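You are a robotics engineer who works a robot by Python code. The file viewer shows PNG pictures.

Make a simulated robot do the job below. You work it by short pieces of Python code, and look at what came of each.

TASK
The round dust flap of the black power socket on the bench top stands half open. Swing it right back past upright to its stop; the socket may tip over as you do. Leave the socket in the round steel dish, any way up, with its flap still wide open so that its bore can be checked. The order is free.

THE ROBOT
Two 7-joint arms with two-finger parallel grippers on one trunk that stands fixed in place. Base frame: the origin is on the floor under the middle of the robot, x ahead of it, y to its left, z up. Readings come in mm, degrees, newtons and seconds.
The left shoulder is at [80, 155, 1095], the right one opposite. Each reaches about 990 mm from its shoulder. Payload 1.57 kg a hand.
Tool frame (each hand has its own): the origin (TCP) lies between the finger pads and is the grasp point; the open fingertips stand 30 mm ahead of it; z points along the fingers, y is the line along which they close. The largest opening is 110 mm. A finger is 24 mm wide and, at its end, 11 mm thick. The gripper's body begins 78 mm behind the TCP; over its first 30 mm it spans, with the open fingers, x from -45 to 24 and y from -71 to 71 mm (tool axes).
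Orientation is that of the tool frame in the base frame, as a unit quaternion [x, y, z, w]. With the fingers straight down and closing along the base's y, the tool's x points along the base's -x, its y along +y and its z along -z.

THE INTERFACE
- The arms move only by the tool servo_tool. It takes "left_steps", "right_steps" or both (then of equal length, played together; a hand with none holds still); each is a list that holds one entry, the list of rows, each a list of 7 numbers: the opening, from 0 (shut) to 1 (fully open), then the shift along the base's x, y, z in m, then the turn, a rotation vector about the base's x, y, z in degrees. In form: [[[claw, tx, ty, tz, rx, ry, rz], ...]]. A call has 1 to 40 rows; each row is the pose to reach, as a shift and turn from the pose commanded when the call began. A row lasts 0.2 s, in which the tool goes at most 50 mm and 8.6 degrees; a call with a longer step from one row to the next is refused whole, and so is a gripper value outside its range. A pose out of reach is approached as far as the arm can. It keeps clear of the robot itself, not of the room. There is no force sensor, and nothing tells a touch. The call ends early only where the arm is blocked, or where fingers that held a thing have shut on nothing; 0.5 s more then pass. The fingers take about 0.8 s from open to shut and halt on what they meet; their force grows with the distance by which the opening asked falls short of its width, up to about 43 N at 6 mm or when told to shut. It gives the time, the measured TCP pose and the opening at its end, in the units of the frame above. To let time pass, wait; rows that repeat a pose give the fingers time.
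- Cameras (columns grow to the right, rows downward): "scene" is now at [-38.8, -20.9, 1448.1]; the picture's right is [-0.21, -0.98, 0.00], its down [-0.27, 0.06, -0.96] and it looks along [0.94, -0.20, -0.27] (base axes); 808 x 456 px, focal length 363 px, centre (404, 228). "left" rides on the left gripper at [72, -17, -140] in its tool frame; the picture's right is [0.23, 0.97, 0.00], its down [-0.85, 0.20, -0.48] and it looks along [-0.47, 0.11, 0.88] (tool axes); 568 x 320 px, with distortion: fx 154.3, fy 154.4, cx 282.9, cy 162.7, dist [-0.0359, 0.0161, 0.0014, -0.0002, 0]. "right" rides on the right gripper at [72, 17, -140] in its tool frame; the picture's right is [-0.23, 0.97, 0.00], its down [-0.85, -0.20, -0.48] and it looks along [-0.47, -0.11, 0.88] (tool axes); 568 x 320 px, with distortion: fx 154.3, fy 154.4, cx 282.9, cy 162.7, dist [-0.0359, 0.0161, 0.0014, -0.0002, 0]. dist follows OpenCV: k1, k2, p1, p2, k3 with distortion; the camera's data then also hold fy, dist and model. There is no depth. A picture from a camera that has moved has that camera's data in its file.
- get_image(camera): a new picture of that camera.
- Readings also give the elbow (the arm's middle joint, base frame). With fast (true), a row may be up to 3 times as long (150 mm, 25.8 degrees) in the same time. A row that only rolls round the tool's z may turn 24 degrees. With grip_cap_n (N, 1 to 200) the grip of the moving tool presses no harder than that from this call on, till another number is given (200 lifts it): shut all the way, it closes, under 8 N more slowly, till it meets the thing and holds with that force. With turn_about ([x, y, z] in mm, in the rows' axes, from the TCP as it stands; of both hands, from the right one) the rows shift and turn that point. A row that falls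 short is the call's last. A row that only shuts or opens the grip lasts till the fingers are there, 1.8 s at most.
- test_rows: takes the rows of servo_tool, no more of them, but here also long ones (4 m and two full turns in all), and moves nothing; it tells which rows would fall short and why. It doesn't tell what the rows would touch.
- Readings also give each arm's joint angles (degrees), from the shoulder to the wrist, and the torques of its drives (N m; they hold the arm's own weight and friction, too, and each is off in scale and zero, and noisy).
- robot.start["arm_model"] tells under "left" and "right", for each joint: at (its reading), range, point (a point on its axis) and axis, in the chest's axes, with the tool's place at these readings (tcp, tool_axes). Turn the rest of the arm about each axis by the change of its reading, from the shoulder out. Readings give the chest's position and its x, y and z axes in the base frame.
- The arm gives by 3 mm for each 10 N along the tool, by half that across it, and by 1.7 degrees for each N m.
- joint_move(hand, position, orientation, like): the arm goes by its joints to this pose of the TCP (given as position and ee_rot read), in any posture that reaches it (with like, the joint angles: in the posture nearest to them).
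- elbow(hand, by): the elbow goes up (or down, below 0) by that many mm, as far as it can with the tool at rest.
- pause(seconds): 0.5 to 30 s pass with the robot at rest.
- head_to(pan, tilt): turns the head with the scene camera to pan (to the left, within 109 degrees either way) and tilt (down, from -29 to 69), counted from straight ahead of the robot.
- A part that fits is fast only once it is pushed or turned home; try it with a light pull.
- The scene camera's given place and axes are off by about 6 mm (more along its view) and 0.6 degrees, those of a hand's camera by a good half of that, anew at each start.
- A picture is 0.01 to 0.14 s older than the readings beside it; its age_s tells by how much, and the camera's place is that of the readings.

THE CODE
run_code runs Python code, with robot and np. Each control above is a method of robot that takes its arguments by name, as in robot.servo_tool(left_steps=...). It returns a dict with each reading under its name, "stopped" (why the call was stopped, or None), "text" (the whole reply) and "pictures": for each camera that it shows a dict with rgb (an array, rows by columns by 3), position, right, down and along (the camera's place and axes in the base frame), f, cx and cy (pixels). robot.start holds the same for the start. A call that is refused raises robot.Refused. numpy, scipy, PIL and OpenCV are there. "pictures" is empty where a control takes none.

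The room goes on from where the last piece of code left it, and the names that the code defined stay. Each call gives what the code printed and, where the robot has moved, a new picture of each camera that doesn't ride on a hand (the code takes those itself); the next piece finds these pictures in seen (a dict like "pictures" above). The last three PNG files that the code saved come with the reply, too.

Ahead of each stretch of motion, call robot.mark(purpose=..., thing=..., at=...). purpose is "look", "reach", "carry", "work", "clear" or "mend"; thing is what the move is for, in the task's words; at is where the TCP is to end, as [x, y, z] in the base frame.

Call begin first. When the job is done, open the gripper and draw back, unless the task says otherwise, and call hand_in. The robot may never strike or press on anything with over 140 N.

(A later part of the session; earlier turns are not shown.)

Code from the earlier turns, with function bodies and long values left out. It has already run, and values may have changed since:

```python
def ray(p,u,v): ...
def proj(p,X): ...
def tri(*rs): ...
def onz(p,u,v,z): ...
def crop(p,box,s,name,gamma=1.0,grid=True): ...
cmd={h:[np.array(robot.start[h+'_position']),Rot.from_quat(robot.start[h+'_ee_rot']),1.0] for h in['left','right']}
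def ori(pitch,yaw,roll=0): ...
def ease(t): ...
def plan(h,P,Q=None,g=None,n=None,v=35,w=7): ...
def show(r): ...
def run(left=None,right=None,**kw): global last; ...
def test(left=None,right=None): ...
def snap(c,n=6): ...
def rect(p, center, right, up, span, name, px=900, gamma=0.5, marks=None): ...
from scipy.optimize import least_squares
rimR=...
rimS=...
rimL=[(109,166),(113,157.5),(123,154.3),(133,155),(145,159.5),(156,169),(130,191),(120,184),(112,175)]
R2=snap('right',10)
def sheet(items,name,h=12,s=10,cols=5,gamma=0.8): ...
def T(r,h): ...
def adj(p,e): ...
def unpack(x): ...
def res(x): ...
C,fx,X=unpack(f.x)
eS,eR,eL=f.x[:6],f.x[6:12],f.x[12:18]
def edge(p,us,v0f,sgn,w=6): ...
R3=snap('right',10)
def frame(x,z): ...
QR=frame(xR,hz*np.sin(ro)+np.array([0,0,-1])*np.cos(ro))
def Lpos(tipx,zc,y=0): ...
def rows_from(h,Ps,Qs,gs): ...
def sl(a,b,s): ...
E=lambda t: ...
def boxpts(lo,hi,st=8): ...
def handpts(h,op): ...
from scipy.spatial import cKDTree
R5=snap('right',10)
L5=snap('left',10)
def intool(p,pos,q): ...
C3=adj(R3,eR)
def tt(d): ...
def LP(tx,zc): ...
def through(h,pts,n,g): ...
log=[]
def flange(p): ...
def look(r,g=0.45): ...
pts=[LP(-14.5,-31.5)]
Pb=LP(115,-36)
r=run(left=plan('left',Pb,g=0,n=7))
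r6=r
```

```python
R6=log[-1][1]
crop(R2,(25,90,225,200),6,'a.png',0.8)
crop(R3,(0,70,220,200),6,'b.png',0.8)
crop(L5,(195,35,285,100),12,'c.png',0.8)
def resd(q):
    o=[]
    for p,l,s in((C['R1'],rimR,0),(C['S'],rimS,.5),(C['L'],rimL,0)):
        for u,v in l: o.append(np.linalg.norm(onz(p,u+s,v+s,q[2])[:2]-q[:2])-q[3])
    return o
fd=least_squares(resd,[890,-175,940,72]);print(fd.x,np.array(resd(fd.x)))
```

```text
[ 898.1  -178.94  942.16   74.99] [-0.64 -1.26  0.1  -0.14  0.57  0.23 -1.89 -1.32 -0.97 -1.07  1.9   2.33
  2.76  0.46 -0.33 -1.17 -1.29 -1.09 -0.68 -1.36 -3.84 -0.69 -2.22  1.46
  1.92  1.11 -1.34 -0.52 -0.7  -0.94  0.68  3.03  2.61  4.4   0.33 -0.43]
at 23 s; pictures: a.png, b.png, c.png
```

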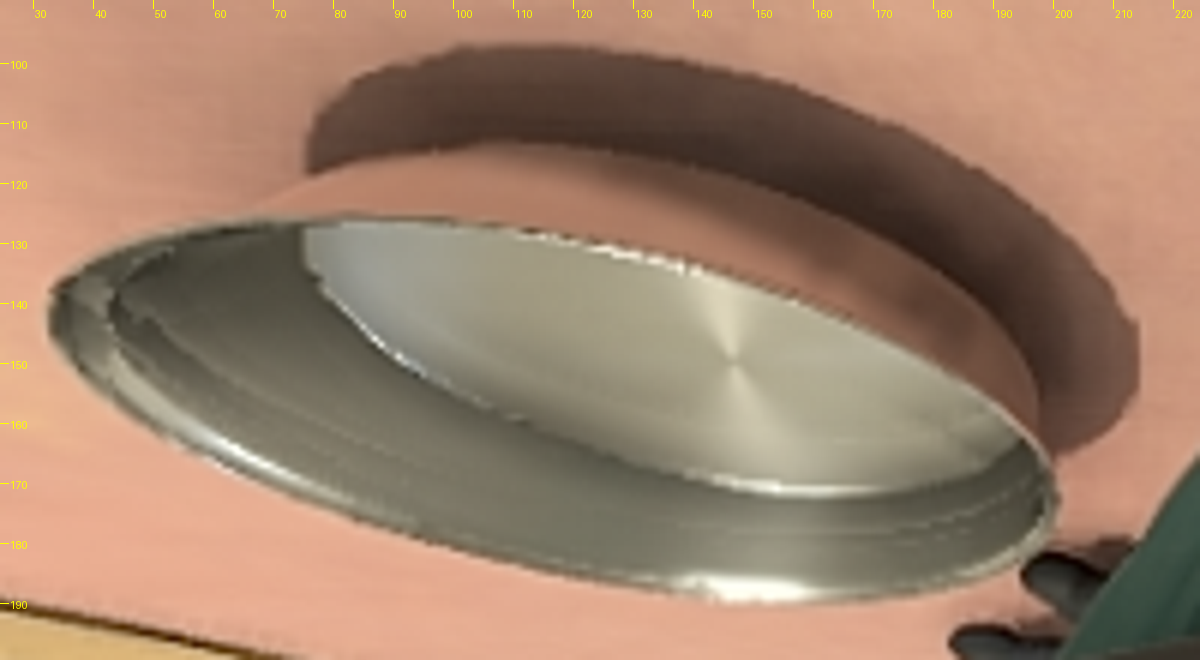

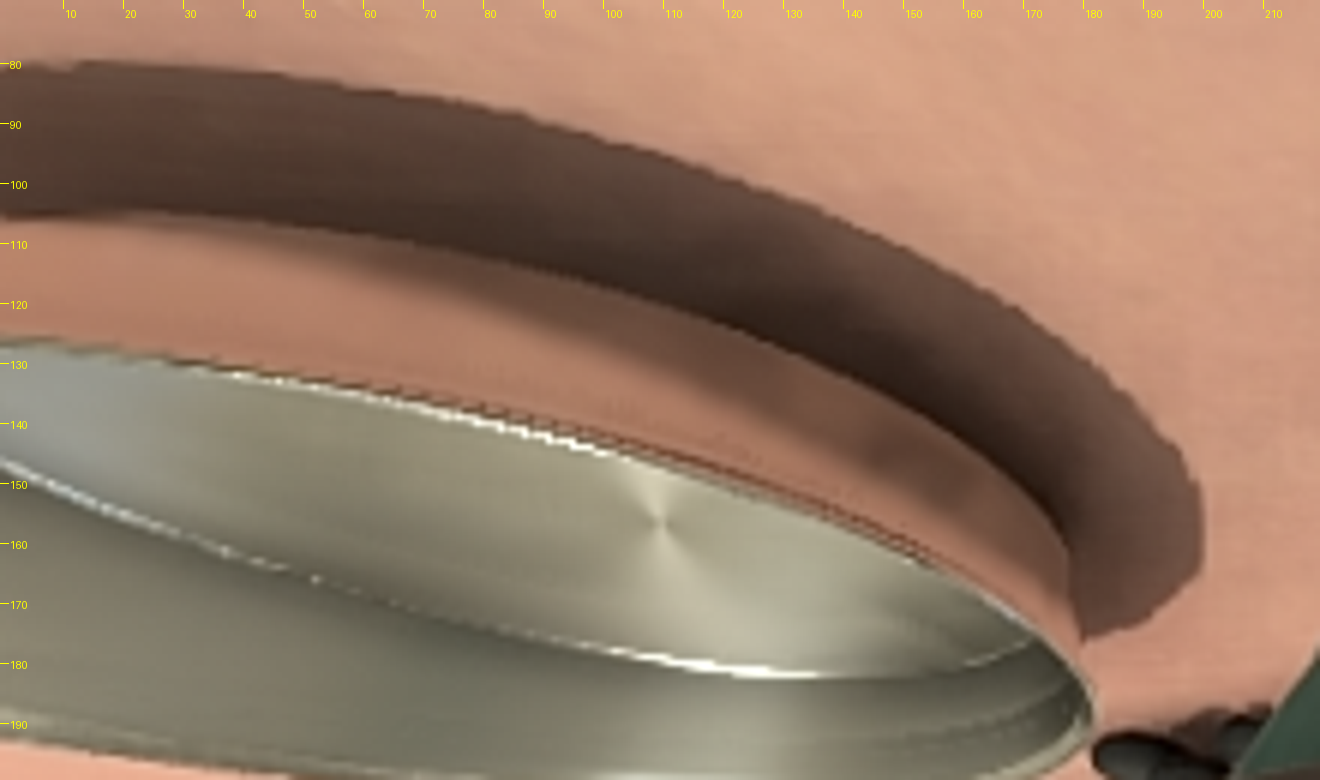

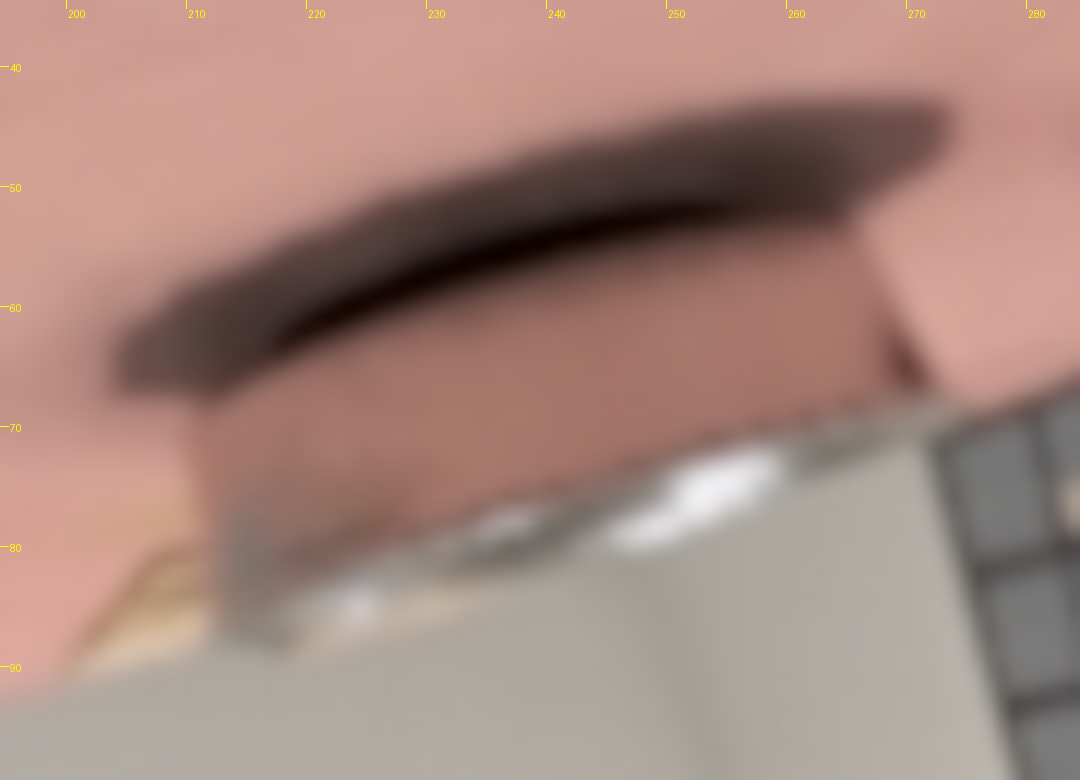

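```python
print(tri(ray(C['R1'],167,136.5),ray(C['R2'],146.8,150),ray(C3,109.5,156.5),ray(C['S'],386.5,315.8)))
print(onz(C3,109.5,156.5,913),onz(C3,109.5,156.5,910))
print([np.linalg.norm(onz(C['R2'],u,v,913)[:2]-[898,-179]) for u,v in((78,138),(91,150),(130,167.5),(158,171.3),(185,168))])
yawp=-15; Qp=ori(30,yawp); fw=np.array([np.cos(np.radians(yawp)),np.sin(np.radians(yawp)),0])
Pp=np.array([898,-179,956.])-20*fw
n=20; p0,q0,_=cmd['right']; Ps=[];Qs=[]
for i in range(1,n+1):
    sz=0.25*E(i/14)+0.75*E((i-9)/11)
    Ps.append(p0+(Pp-p0)*np.array([E(i/15),E(i/15),sz])); Qs.append(sl(q0,Qp,E(i/14)))
rr=rows_from('right',Ps,Qs,[0]*n)
# clearance to the dish wall
nrm=np.array([.77,0,-.64]);up=np.array([-.64,0,-.77]);yy=np.array([0,1,0])
sp=np.vstack([boxpts([-3,-30,-19],[0,30,19],4),boxpts([-60,-13,-13],[0,13,13],4)])@np.stack([nrm,yy,up])+[2,0,20]
th=np.linspace(0,2*np.pi,180); wall=np.vstack([np.c_[898+rad*np.cos(th),-179+rad*np.sin(th),np.full(180,zz)] for rad,zz in((75,942),(72,942),(69,932),(66,922),(63,913))])
tr=cKDTree(wall); allp=np.vstack([sp,handpts('right',70)])
print([round(tr.query(P+Qk.apply(allp))[0].min()) for P,Qk in zip(Ps,Qs)])
t=test(right=rr)
```

```text
(array([ 896.91, -178.09,  913.92]), [np.float64(0.2476989922161486), np.float64(0.7238786029628235), np.float64(0.5909035259229507), np.float64(0.43857163902493795)])
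[ 897.73 -180.07  913.  ] [ 901.42 -184.8   910.  ]
[np.float64(63.65936767055869), np.float64(65.01436068799767), np.float64(68.39667861367066), np.float64(64.24389918440339), np.float64(61.93575764389626)]
[80, 76, 69, 59, 49, 41, 39, 43, 45, 45, 44, 39, 34, 28, 25, 22, 19, 16, 13, 12]
every row is in reach
at 23 s; pictures: scene
```

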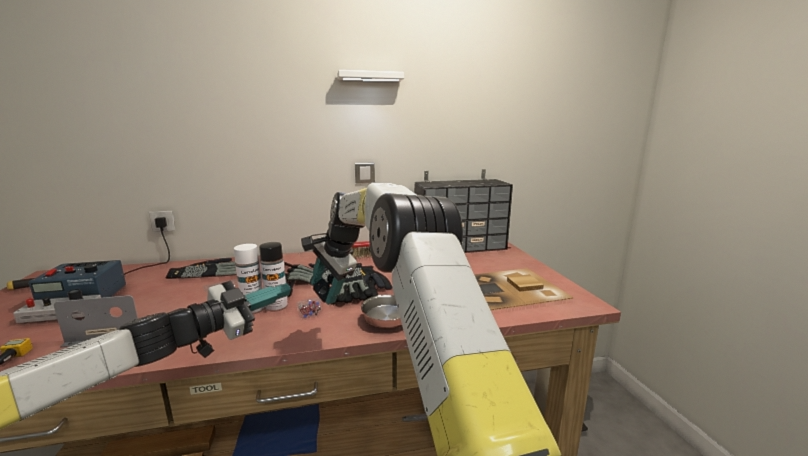

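```python
Pp=np.array([897.5,-178.5,956.])-23*fw
Ps=[];Qs=[]
for i in range(1,n+1):
    sz=0.25*E(i/14)+0.75*E((i-9)/11)
    Ps.append(p0+(Pp-p0)*np.array([E(i/15),E(i/15),sz])); Qs.append(sl(q0,Qp,E(i/14)))
rr=rows_from('right',Ps,Qs,[0]*n)
robot.mark(purpose='carry',thing='black power socket',at=Pp.tolist())
r=run(right=rr); r7=r
R7=snap('right',10);L7=snap('left',8)
crop(R7,(190,80,380,210),6,'a.png',0.6)
u,v=proj(adj(L7,eL),[898,-179,935])[0]; print(u,v)
crop(L7,(int(u)-50,max(0,int(v)-40),int(u)+50,int(v)+50),10,'b.png',0.7)
print(flange(R7), proj(adj(R7,eR),[897,-178,914]))
```

```text
stopped None t 26.8
left [755.2, 99.2, 1081.9] [0.469, 0.529, -0.165, 0.688] 0.1 J [59.0, 78.5, 80.1, 96.8, 19.6, 19.0, -135.8] T [-2.76, -21.94, 9.21, -1.55, 0.57, 0.47, -0.16] E [311.5, 472.1, 1118.0]
right [875.6, -171.5, 955.9] [0.127, 0.957, -0.035, 0.257] 59.4 J [-6.7, 55.8, -9.4, 60.8, -16.3, 35.7, 27.0] T [-6.83, -25.44, 0.86, -8.04, -0.25, -0.63, 0.28] E [424.0, -150.5, 1287.0]
248.57222221666078 52.66838005838595
[127.7, 168.47, 160.64] [[286.78 139.15]]
at 27 s; pictures: scene, a.png, b.png
```

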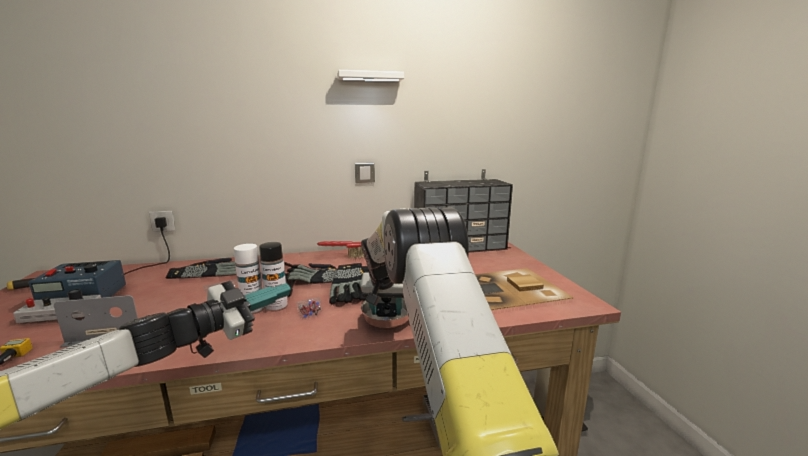

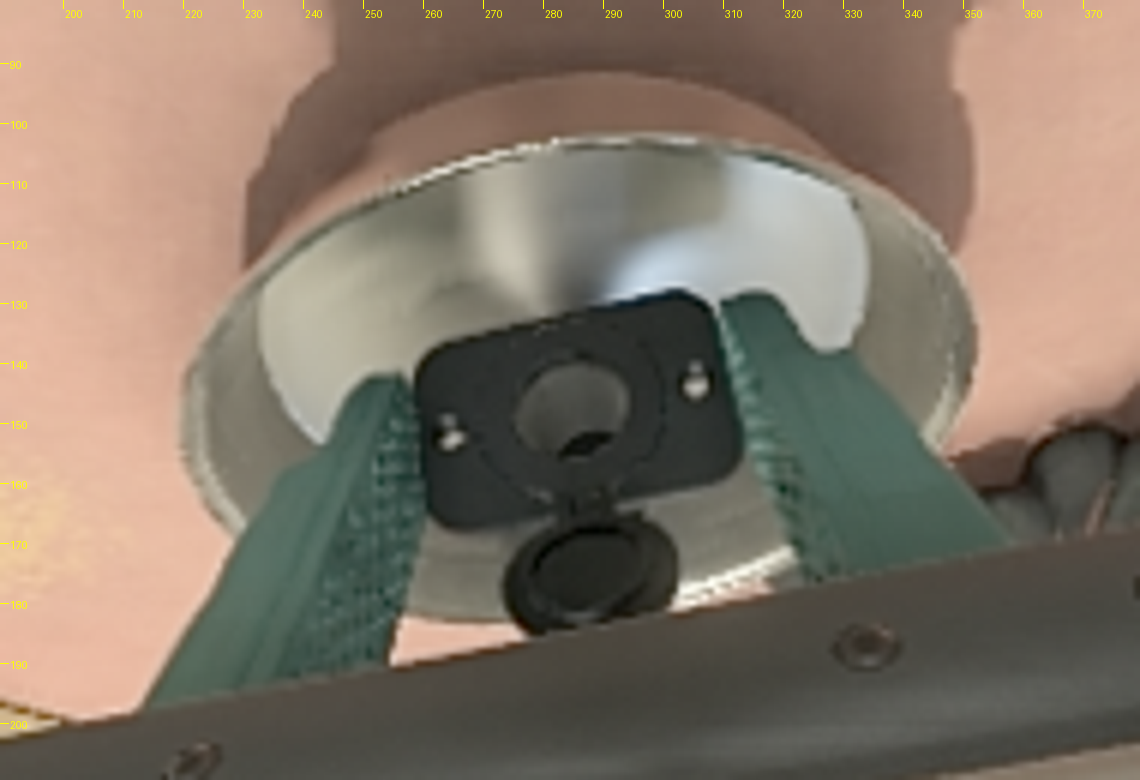

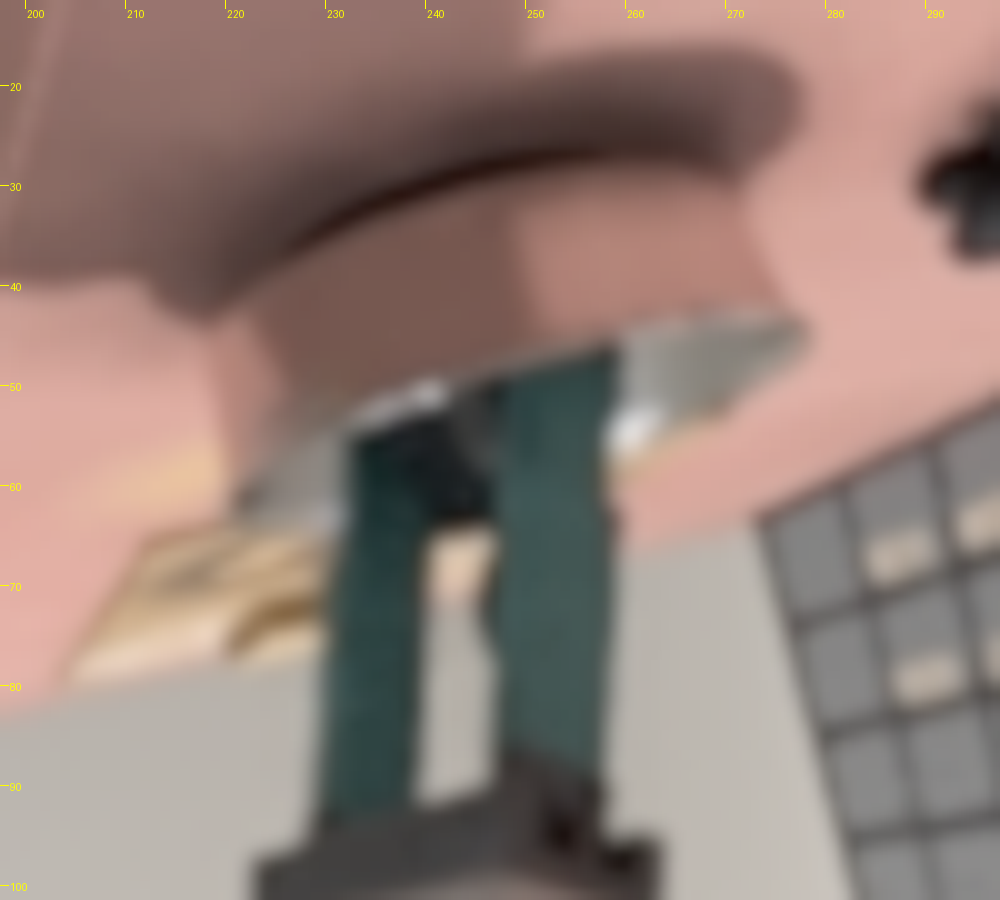

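```python
Pd=Pp-[0,0,6.5]
robot.mark(purpose='carry',thing='black power socket',at=Pd.tolist())
r=run(right=plan('right',Pd,n=3)); r8=r
R8=snap('right',10); print(flange(R8))
crop(R8,(190,80,380,210),6,'a.png',0.6)
```

```text
stopped None t 27.6
left [754.9, 99.3, 1082.1] [0.47, 0.529, -0.165, 0.687] 0.1 J [59.0, 78.5, 80.1, 96.7, 19.6, 19.1, -135.8] T [-2.89, -21.87, 9.13, -1.87, 0.55, 0.61, -0.18] E [311.5, 472.1, 1118.0]
right [876.0, -171.5, 953.2] [0.127, 0.956, -0.035, 0.261] 59.4 J [-6.8, 55.9, -9.7, 61.4, -16.4, 34.6, 27.3] T [-6.01, -22.1, 1.27, -6.49, -0.24, -0.32, 0.31] E [423.6, -147.9, 1286.4]
[127.69, 168.62, 160.63]
at 28 s; pictures: scene, a.png
```

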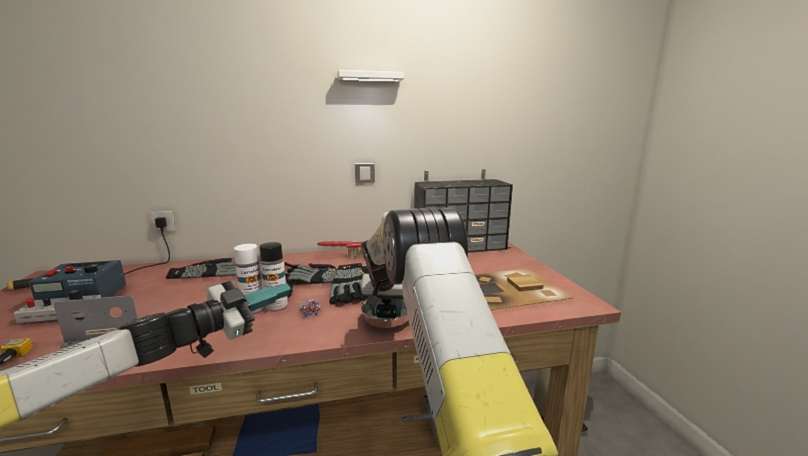

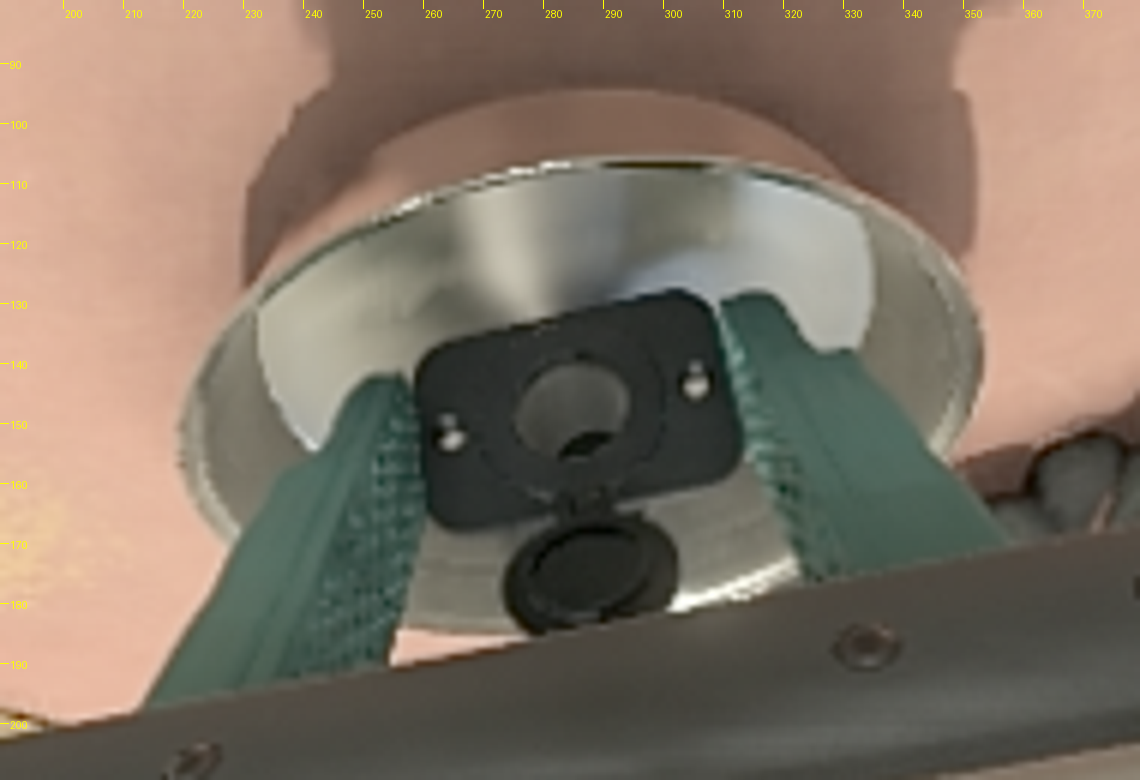

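```python
zt=Qp.apply([0,0,1]); Pe=Pd-120*zt+[0,0,15]
robot.mark(purpose='clear',thing='black power socket',at=Pe.tolist())
r=run(right=[[0.67,0,0,0,0,0,0]])
if r['right_opening']>68:
    R9=snap('right',6); crop(R9,(190,80,380,210),6,'a.png',0.6)
    r=run(right=plan('right',Pe,g=0.67,n=8))
    R10=snap('right',10);L10=snap('left',8);S10=snap('scene',6)
    crop(R10,(225,75,345,165),9,'b.png',0.55)
    crop(L10,(198,12,298,102),10,'c.png',0.7)
```

```text
stopped None t 28.5
left [755.2, 99.2, 1081.9] [0.469, 0.529, -0.165, 0.688] 0.1 J [59.0, 78.5, 80.1, 96.8, 19.6, 19.0, -135.8] T [-2.7, -22.3, 9.41, -1.24, 0.57, 0.48, -0.18] E [311.5, 472.1, 1118.0]
right [875.6, -171.7, 950.2] [0.126, 0.958, -0.034, 0.257] 73.6 J [-6.7, 56.2, -9.5, 61.0, -16.3, 35.2, 27.1] T [-5.98, -24.94, 1.58, -8.21, -0.14, -0.43, 0.23] E [424.6, -148.1, 1286.1]
stopped None t 30.5
left [755.3, 99.2, 1081.8] [0.469, 0.529, -0.165, 0.688] 0.1 J [59.0, 78.5, 80.1, 96.7, 19.6, 19.1, -135.8] T [-2.8, -22.68, 9.62, -0.96, 0.54, 0.4, -0.19] E [312.5, 472.7, 1118.4]
right [818.9, -155.7, 1067.7] [0.126, 0.958, -0.034, 0.257] 73.6 J [-10.8, 40.4, -9.1, 72.0, -18.9, 41.0, 29.4] T [-5.48, -22.42, 1.79, -8.45, -0.18, -0.49, 0.27] E [359.9, -154.3, 1370.9]
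at 30 s; pictures: scene, a.png, b.png, c.png
```

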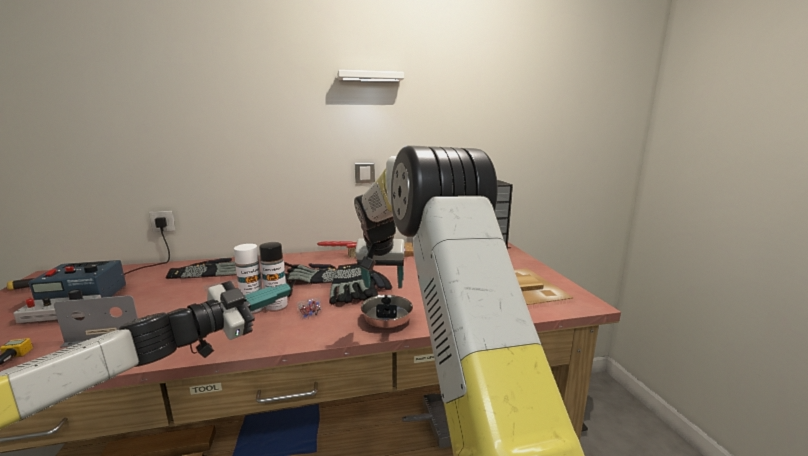

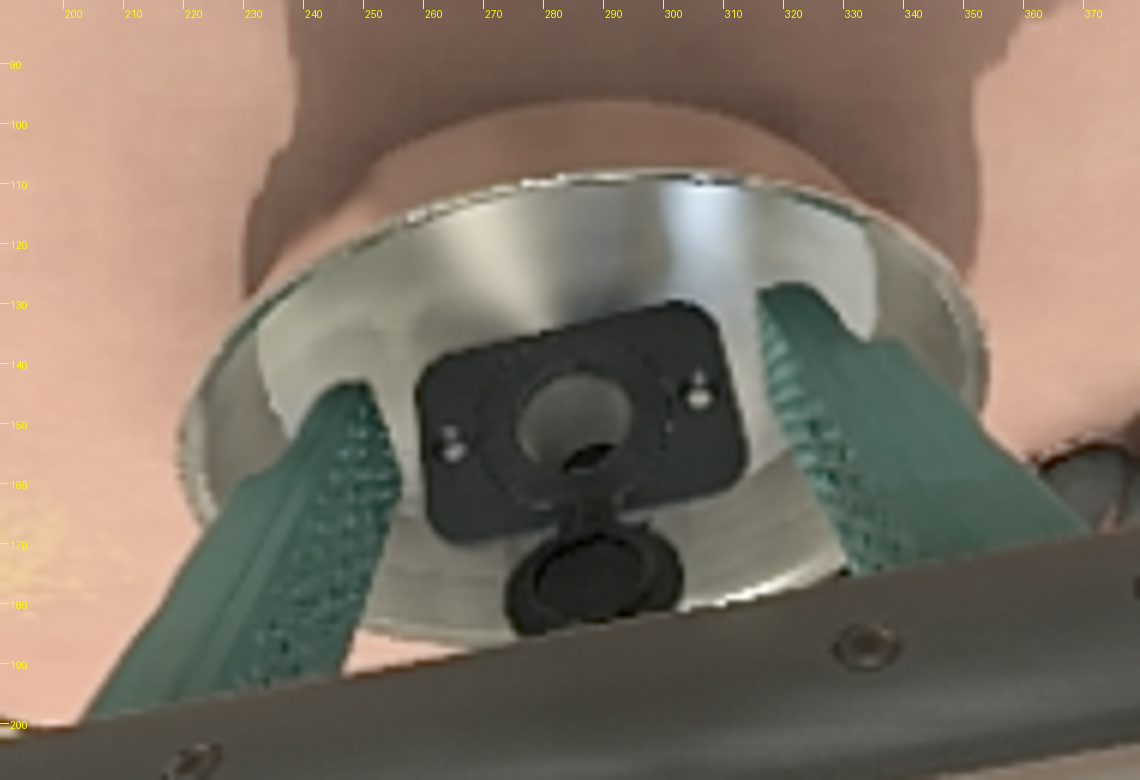

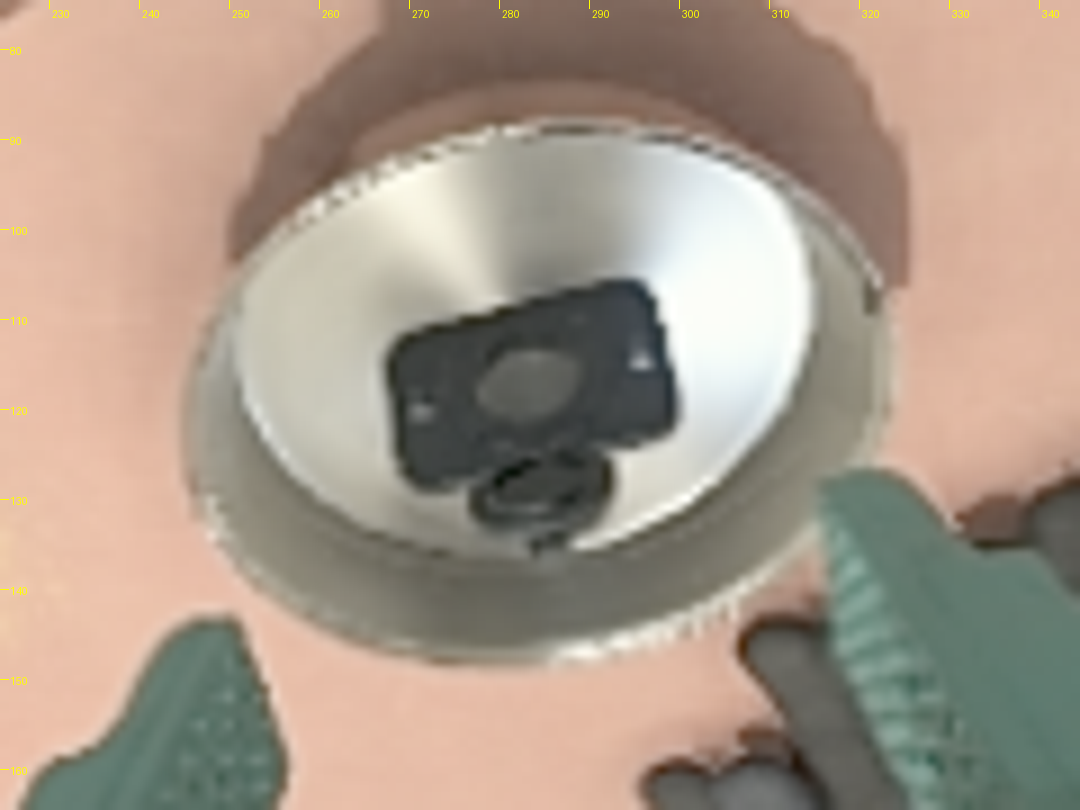

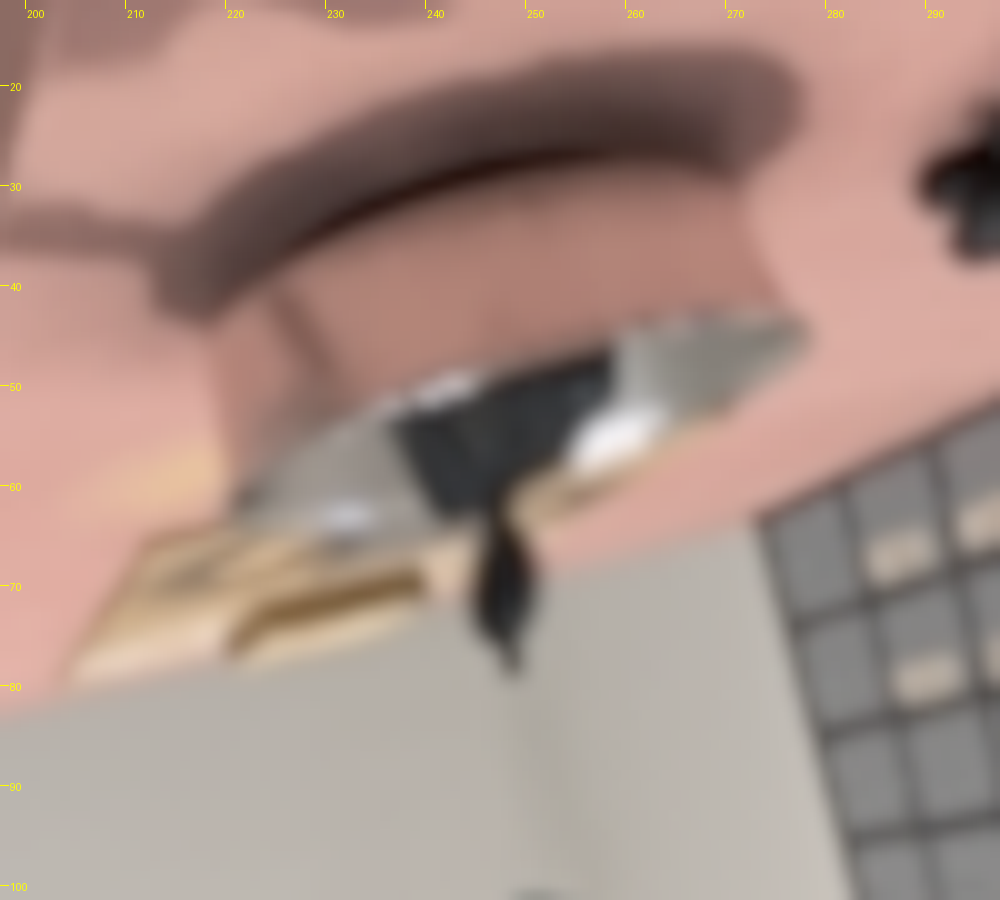

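```python
p6,q6=T(r6,'right'); L6=log[-1][2]
a,b=intool(adj(R6,eR),p6,q6),intool(adj(L6,eL),p6,q6)
def ang(bore,hinge,fc):
    u=bore-hinge;v=fc-hinge; return np.degrees(np.arccos(u@v/np.linalg.norm(u)/np.linalg.norm(v)))
A6=[tri(ray(a,*x),ray(b,*y))[0] for x,y in(((284.8,148),(287.3,89.8)),((286.7,163.5),(285,98)),((288,176),(282.7,108.7)))]
p8,q8=T(r8,'right')
a,b=intool(adj(R10,eR),p8,q8),intool(adj(L10,eL),p8,q8)
print(np.array(A6),ang(*A6)); print('predicted now',proj(a,A6),proj(b,A6))
print('seen now: bore (283.3,117.3), flap centre (284.7,129.2); left cam flap centre (248,70)')
print('tab',tri(ray(a,285.3,135.3),ray(b,248.8,79)))
Pl2=cmd['left'][0]+QR.apply([50,0,-20])
robot.mark(purpose='clear',thing='black power socket',at=Pl2.tolist())
r=run(left=plan('left',Pl2,g=1.0,n=5))
R11=snap('right',10);S11=snap('scene',6)
print(np.abs(R11['rgb'][100:140,262:305]-R10['rgb'][100:140,262:305]).mean())
crop(R11,(225,75,345,165),9,'b.png',0.55); crop(S11,(210,225,450,350),5,'a.png',0.8)
```

```text
[[ -0.49  -2.18  21.36]
 [-12.76  -2.79   6.87]
 [-16.34  -2.64 -12.52]] 150.1235937656058
predicted now [[283.61 117.98]
 [284.78 126.48]
 [285.4  131.49]] [[244.61  53.26]
 [248.29  62.11]
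 [248.93  70.92]]
seen now: bore (283.3,117.3), flap centre (284.7,129.2); left cam flap centre (248,70)
tab (array([-17.32,  -2.92, -31.21]), [np.float64(0.4924664137554877), np.float64(0.4924664137554927)])
stopped None t 32.0
left [718.6, 135.9, 1099.0] [0.467, 0.529, -0.166, 0.689] 109.9 J [66.2, 75.9, 81.9, 102.1, 19.8, 21.0, -134.2] T [-2.74, -21.73, 9.06, -1.48, 0.74, 0.35, -0.17] E [268.3, 498.6, 1131.4]
right [818.8, -155.7, 1068.1] [0.126, 0.958, -0.034, 0.257] 73.6 J [-10.7, 40.4, -9.0, 71.9, -18.9, 41.1, 29.3] T [-6.3, -21.74, 1.48, -8.01, -0.33, -0.6, 0.24] E [361.1, -149.7, 1373.1]
2.5399806201550392
at 32 s; pictures: scene, b.png, a.png
```

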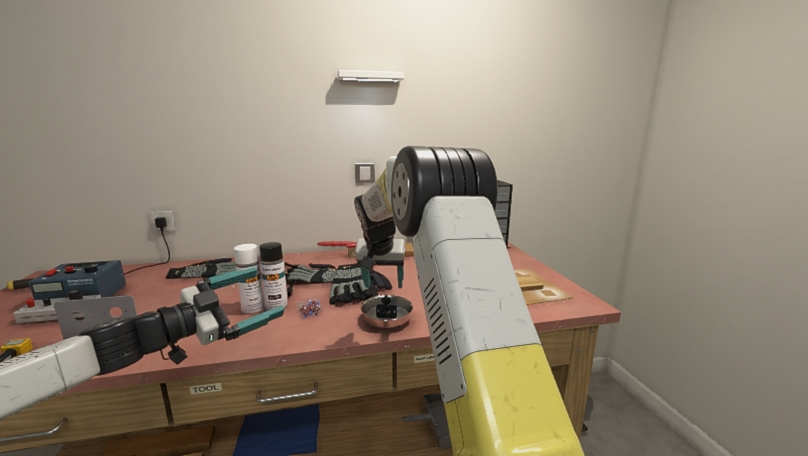

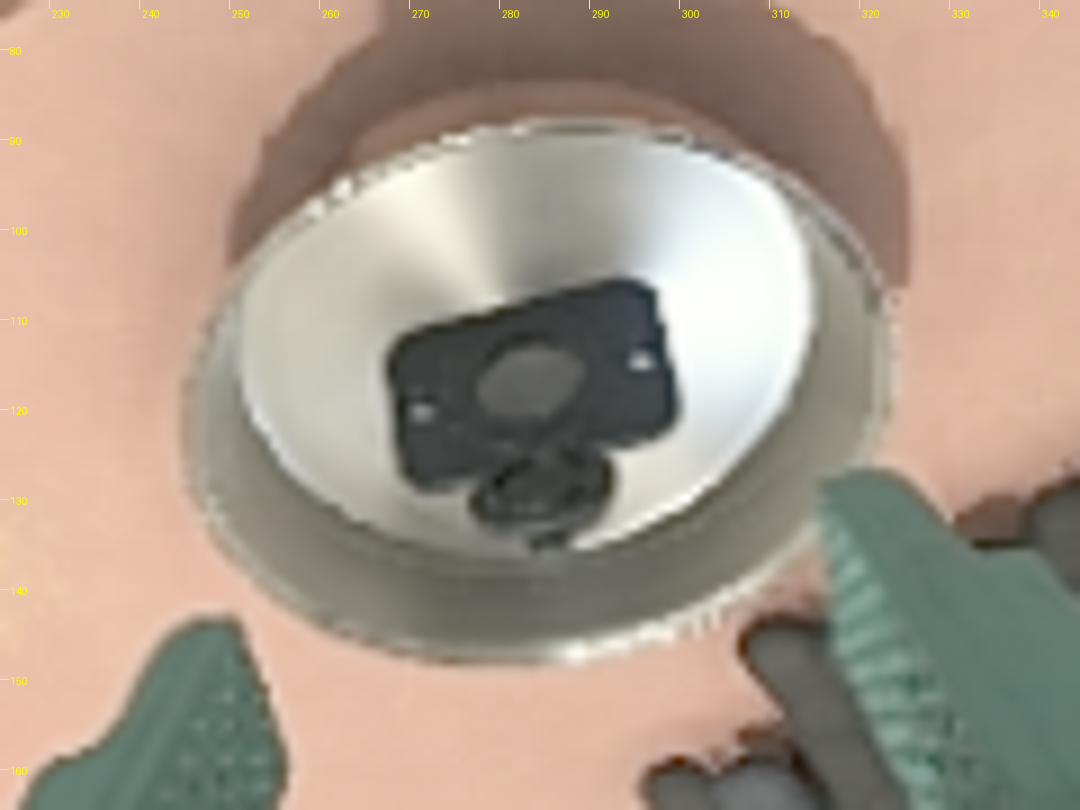

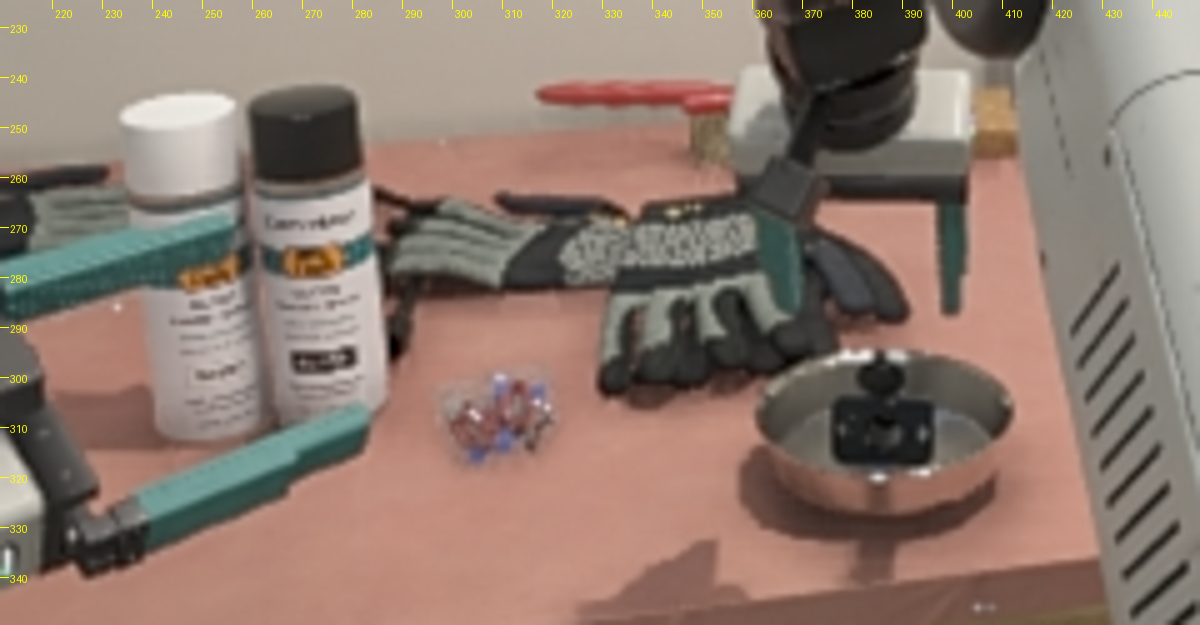

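Request:
hand_in()

```text
Handed in.
```

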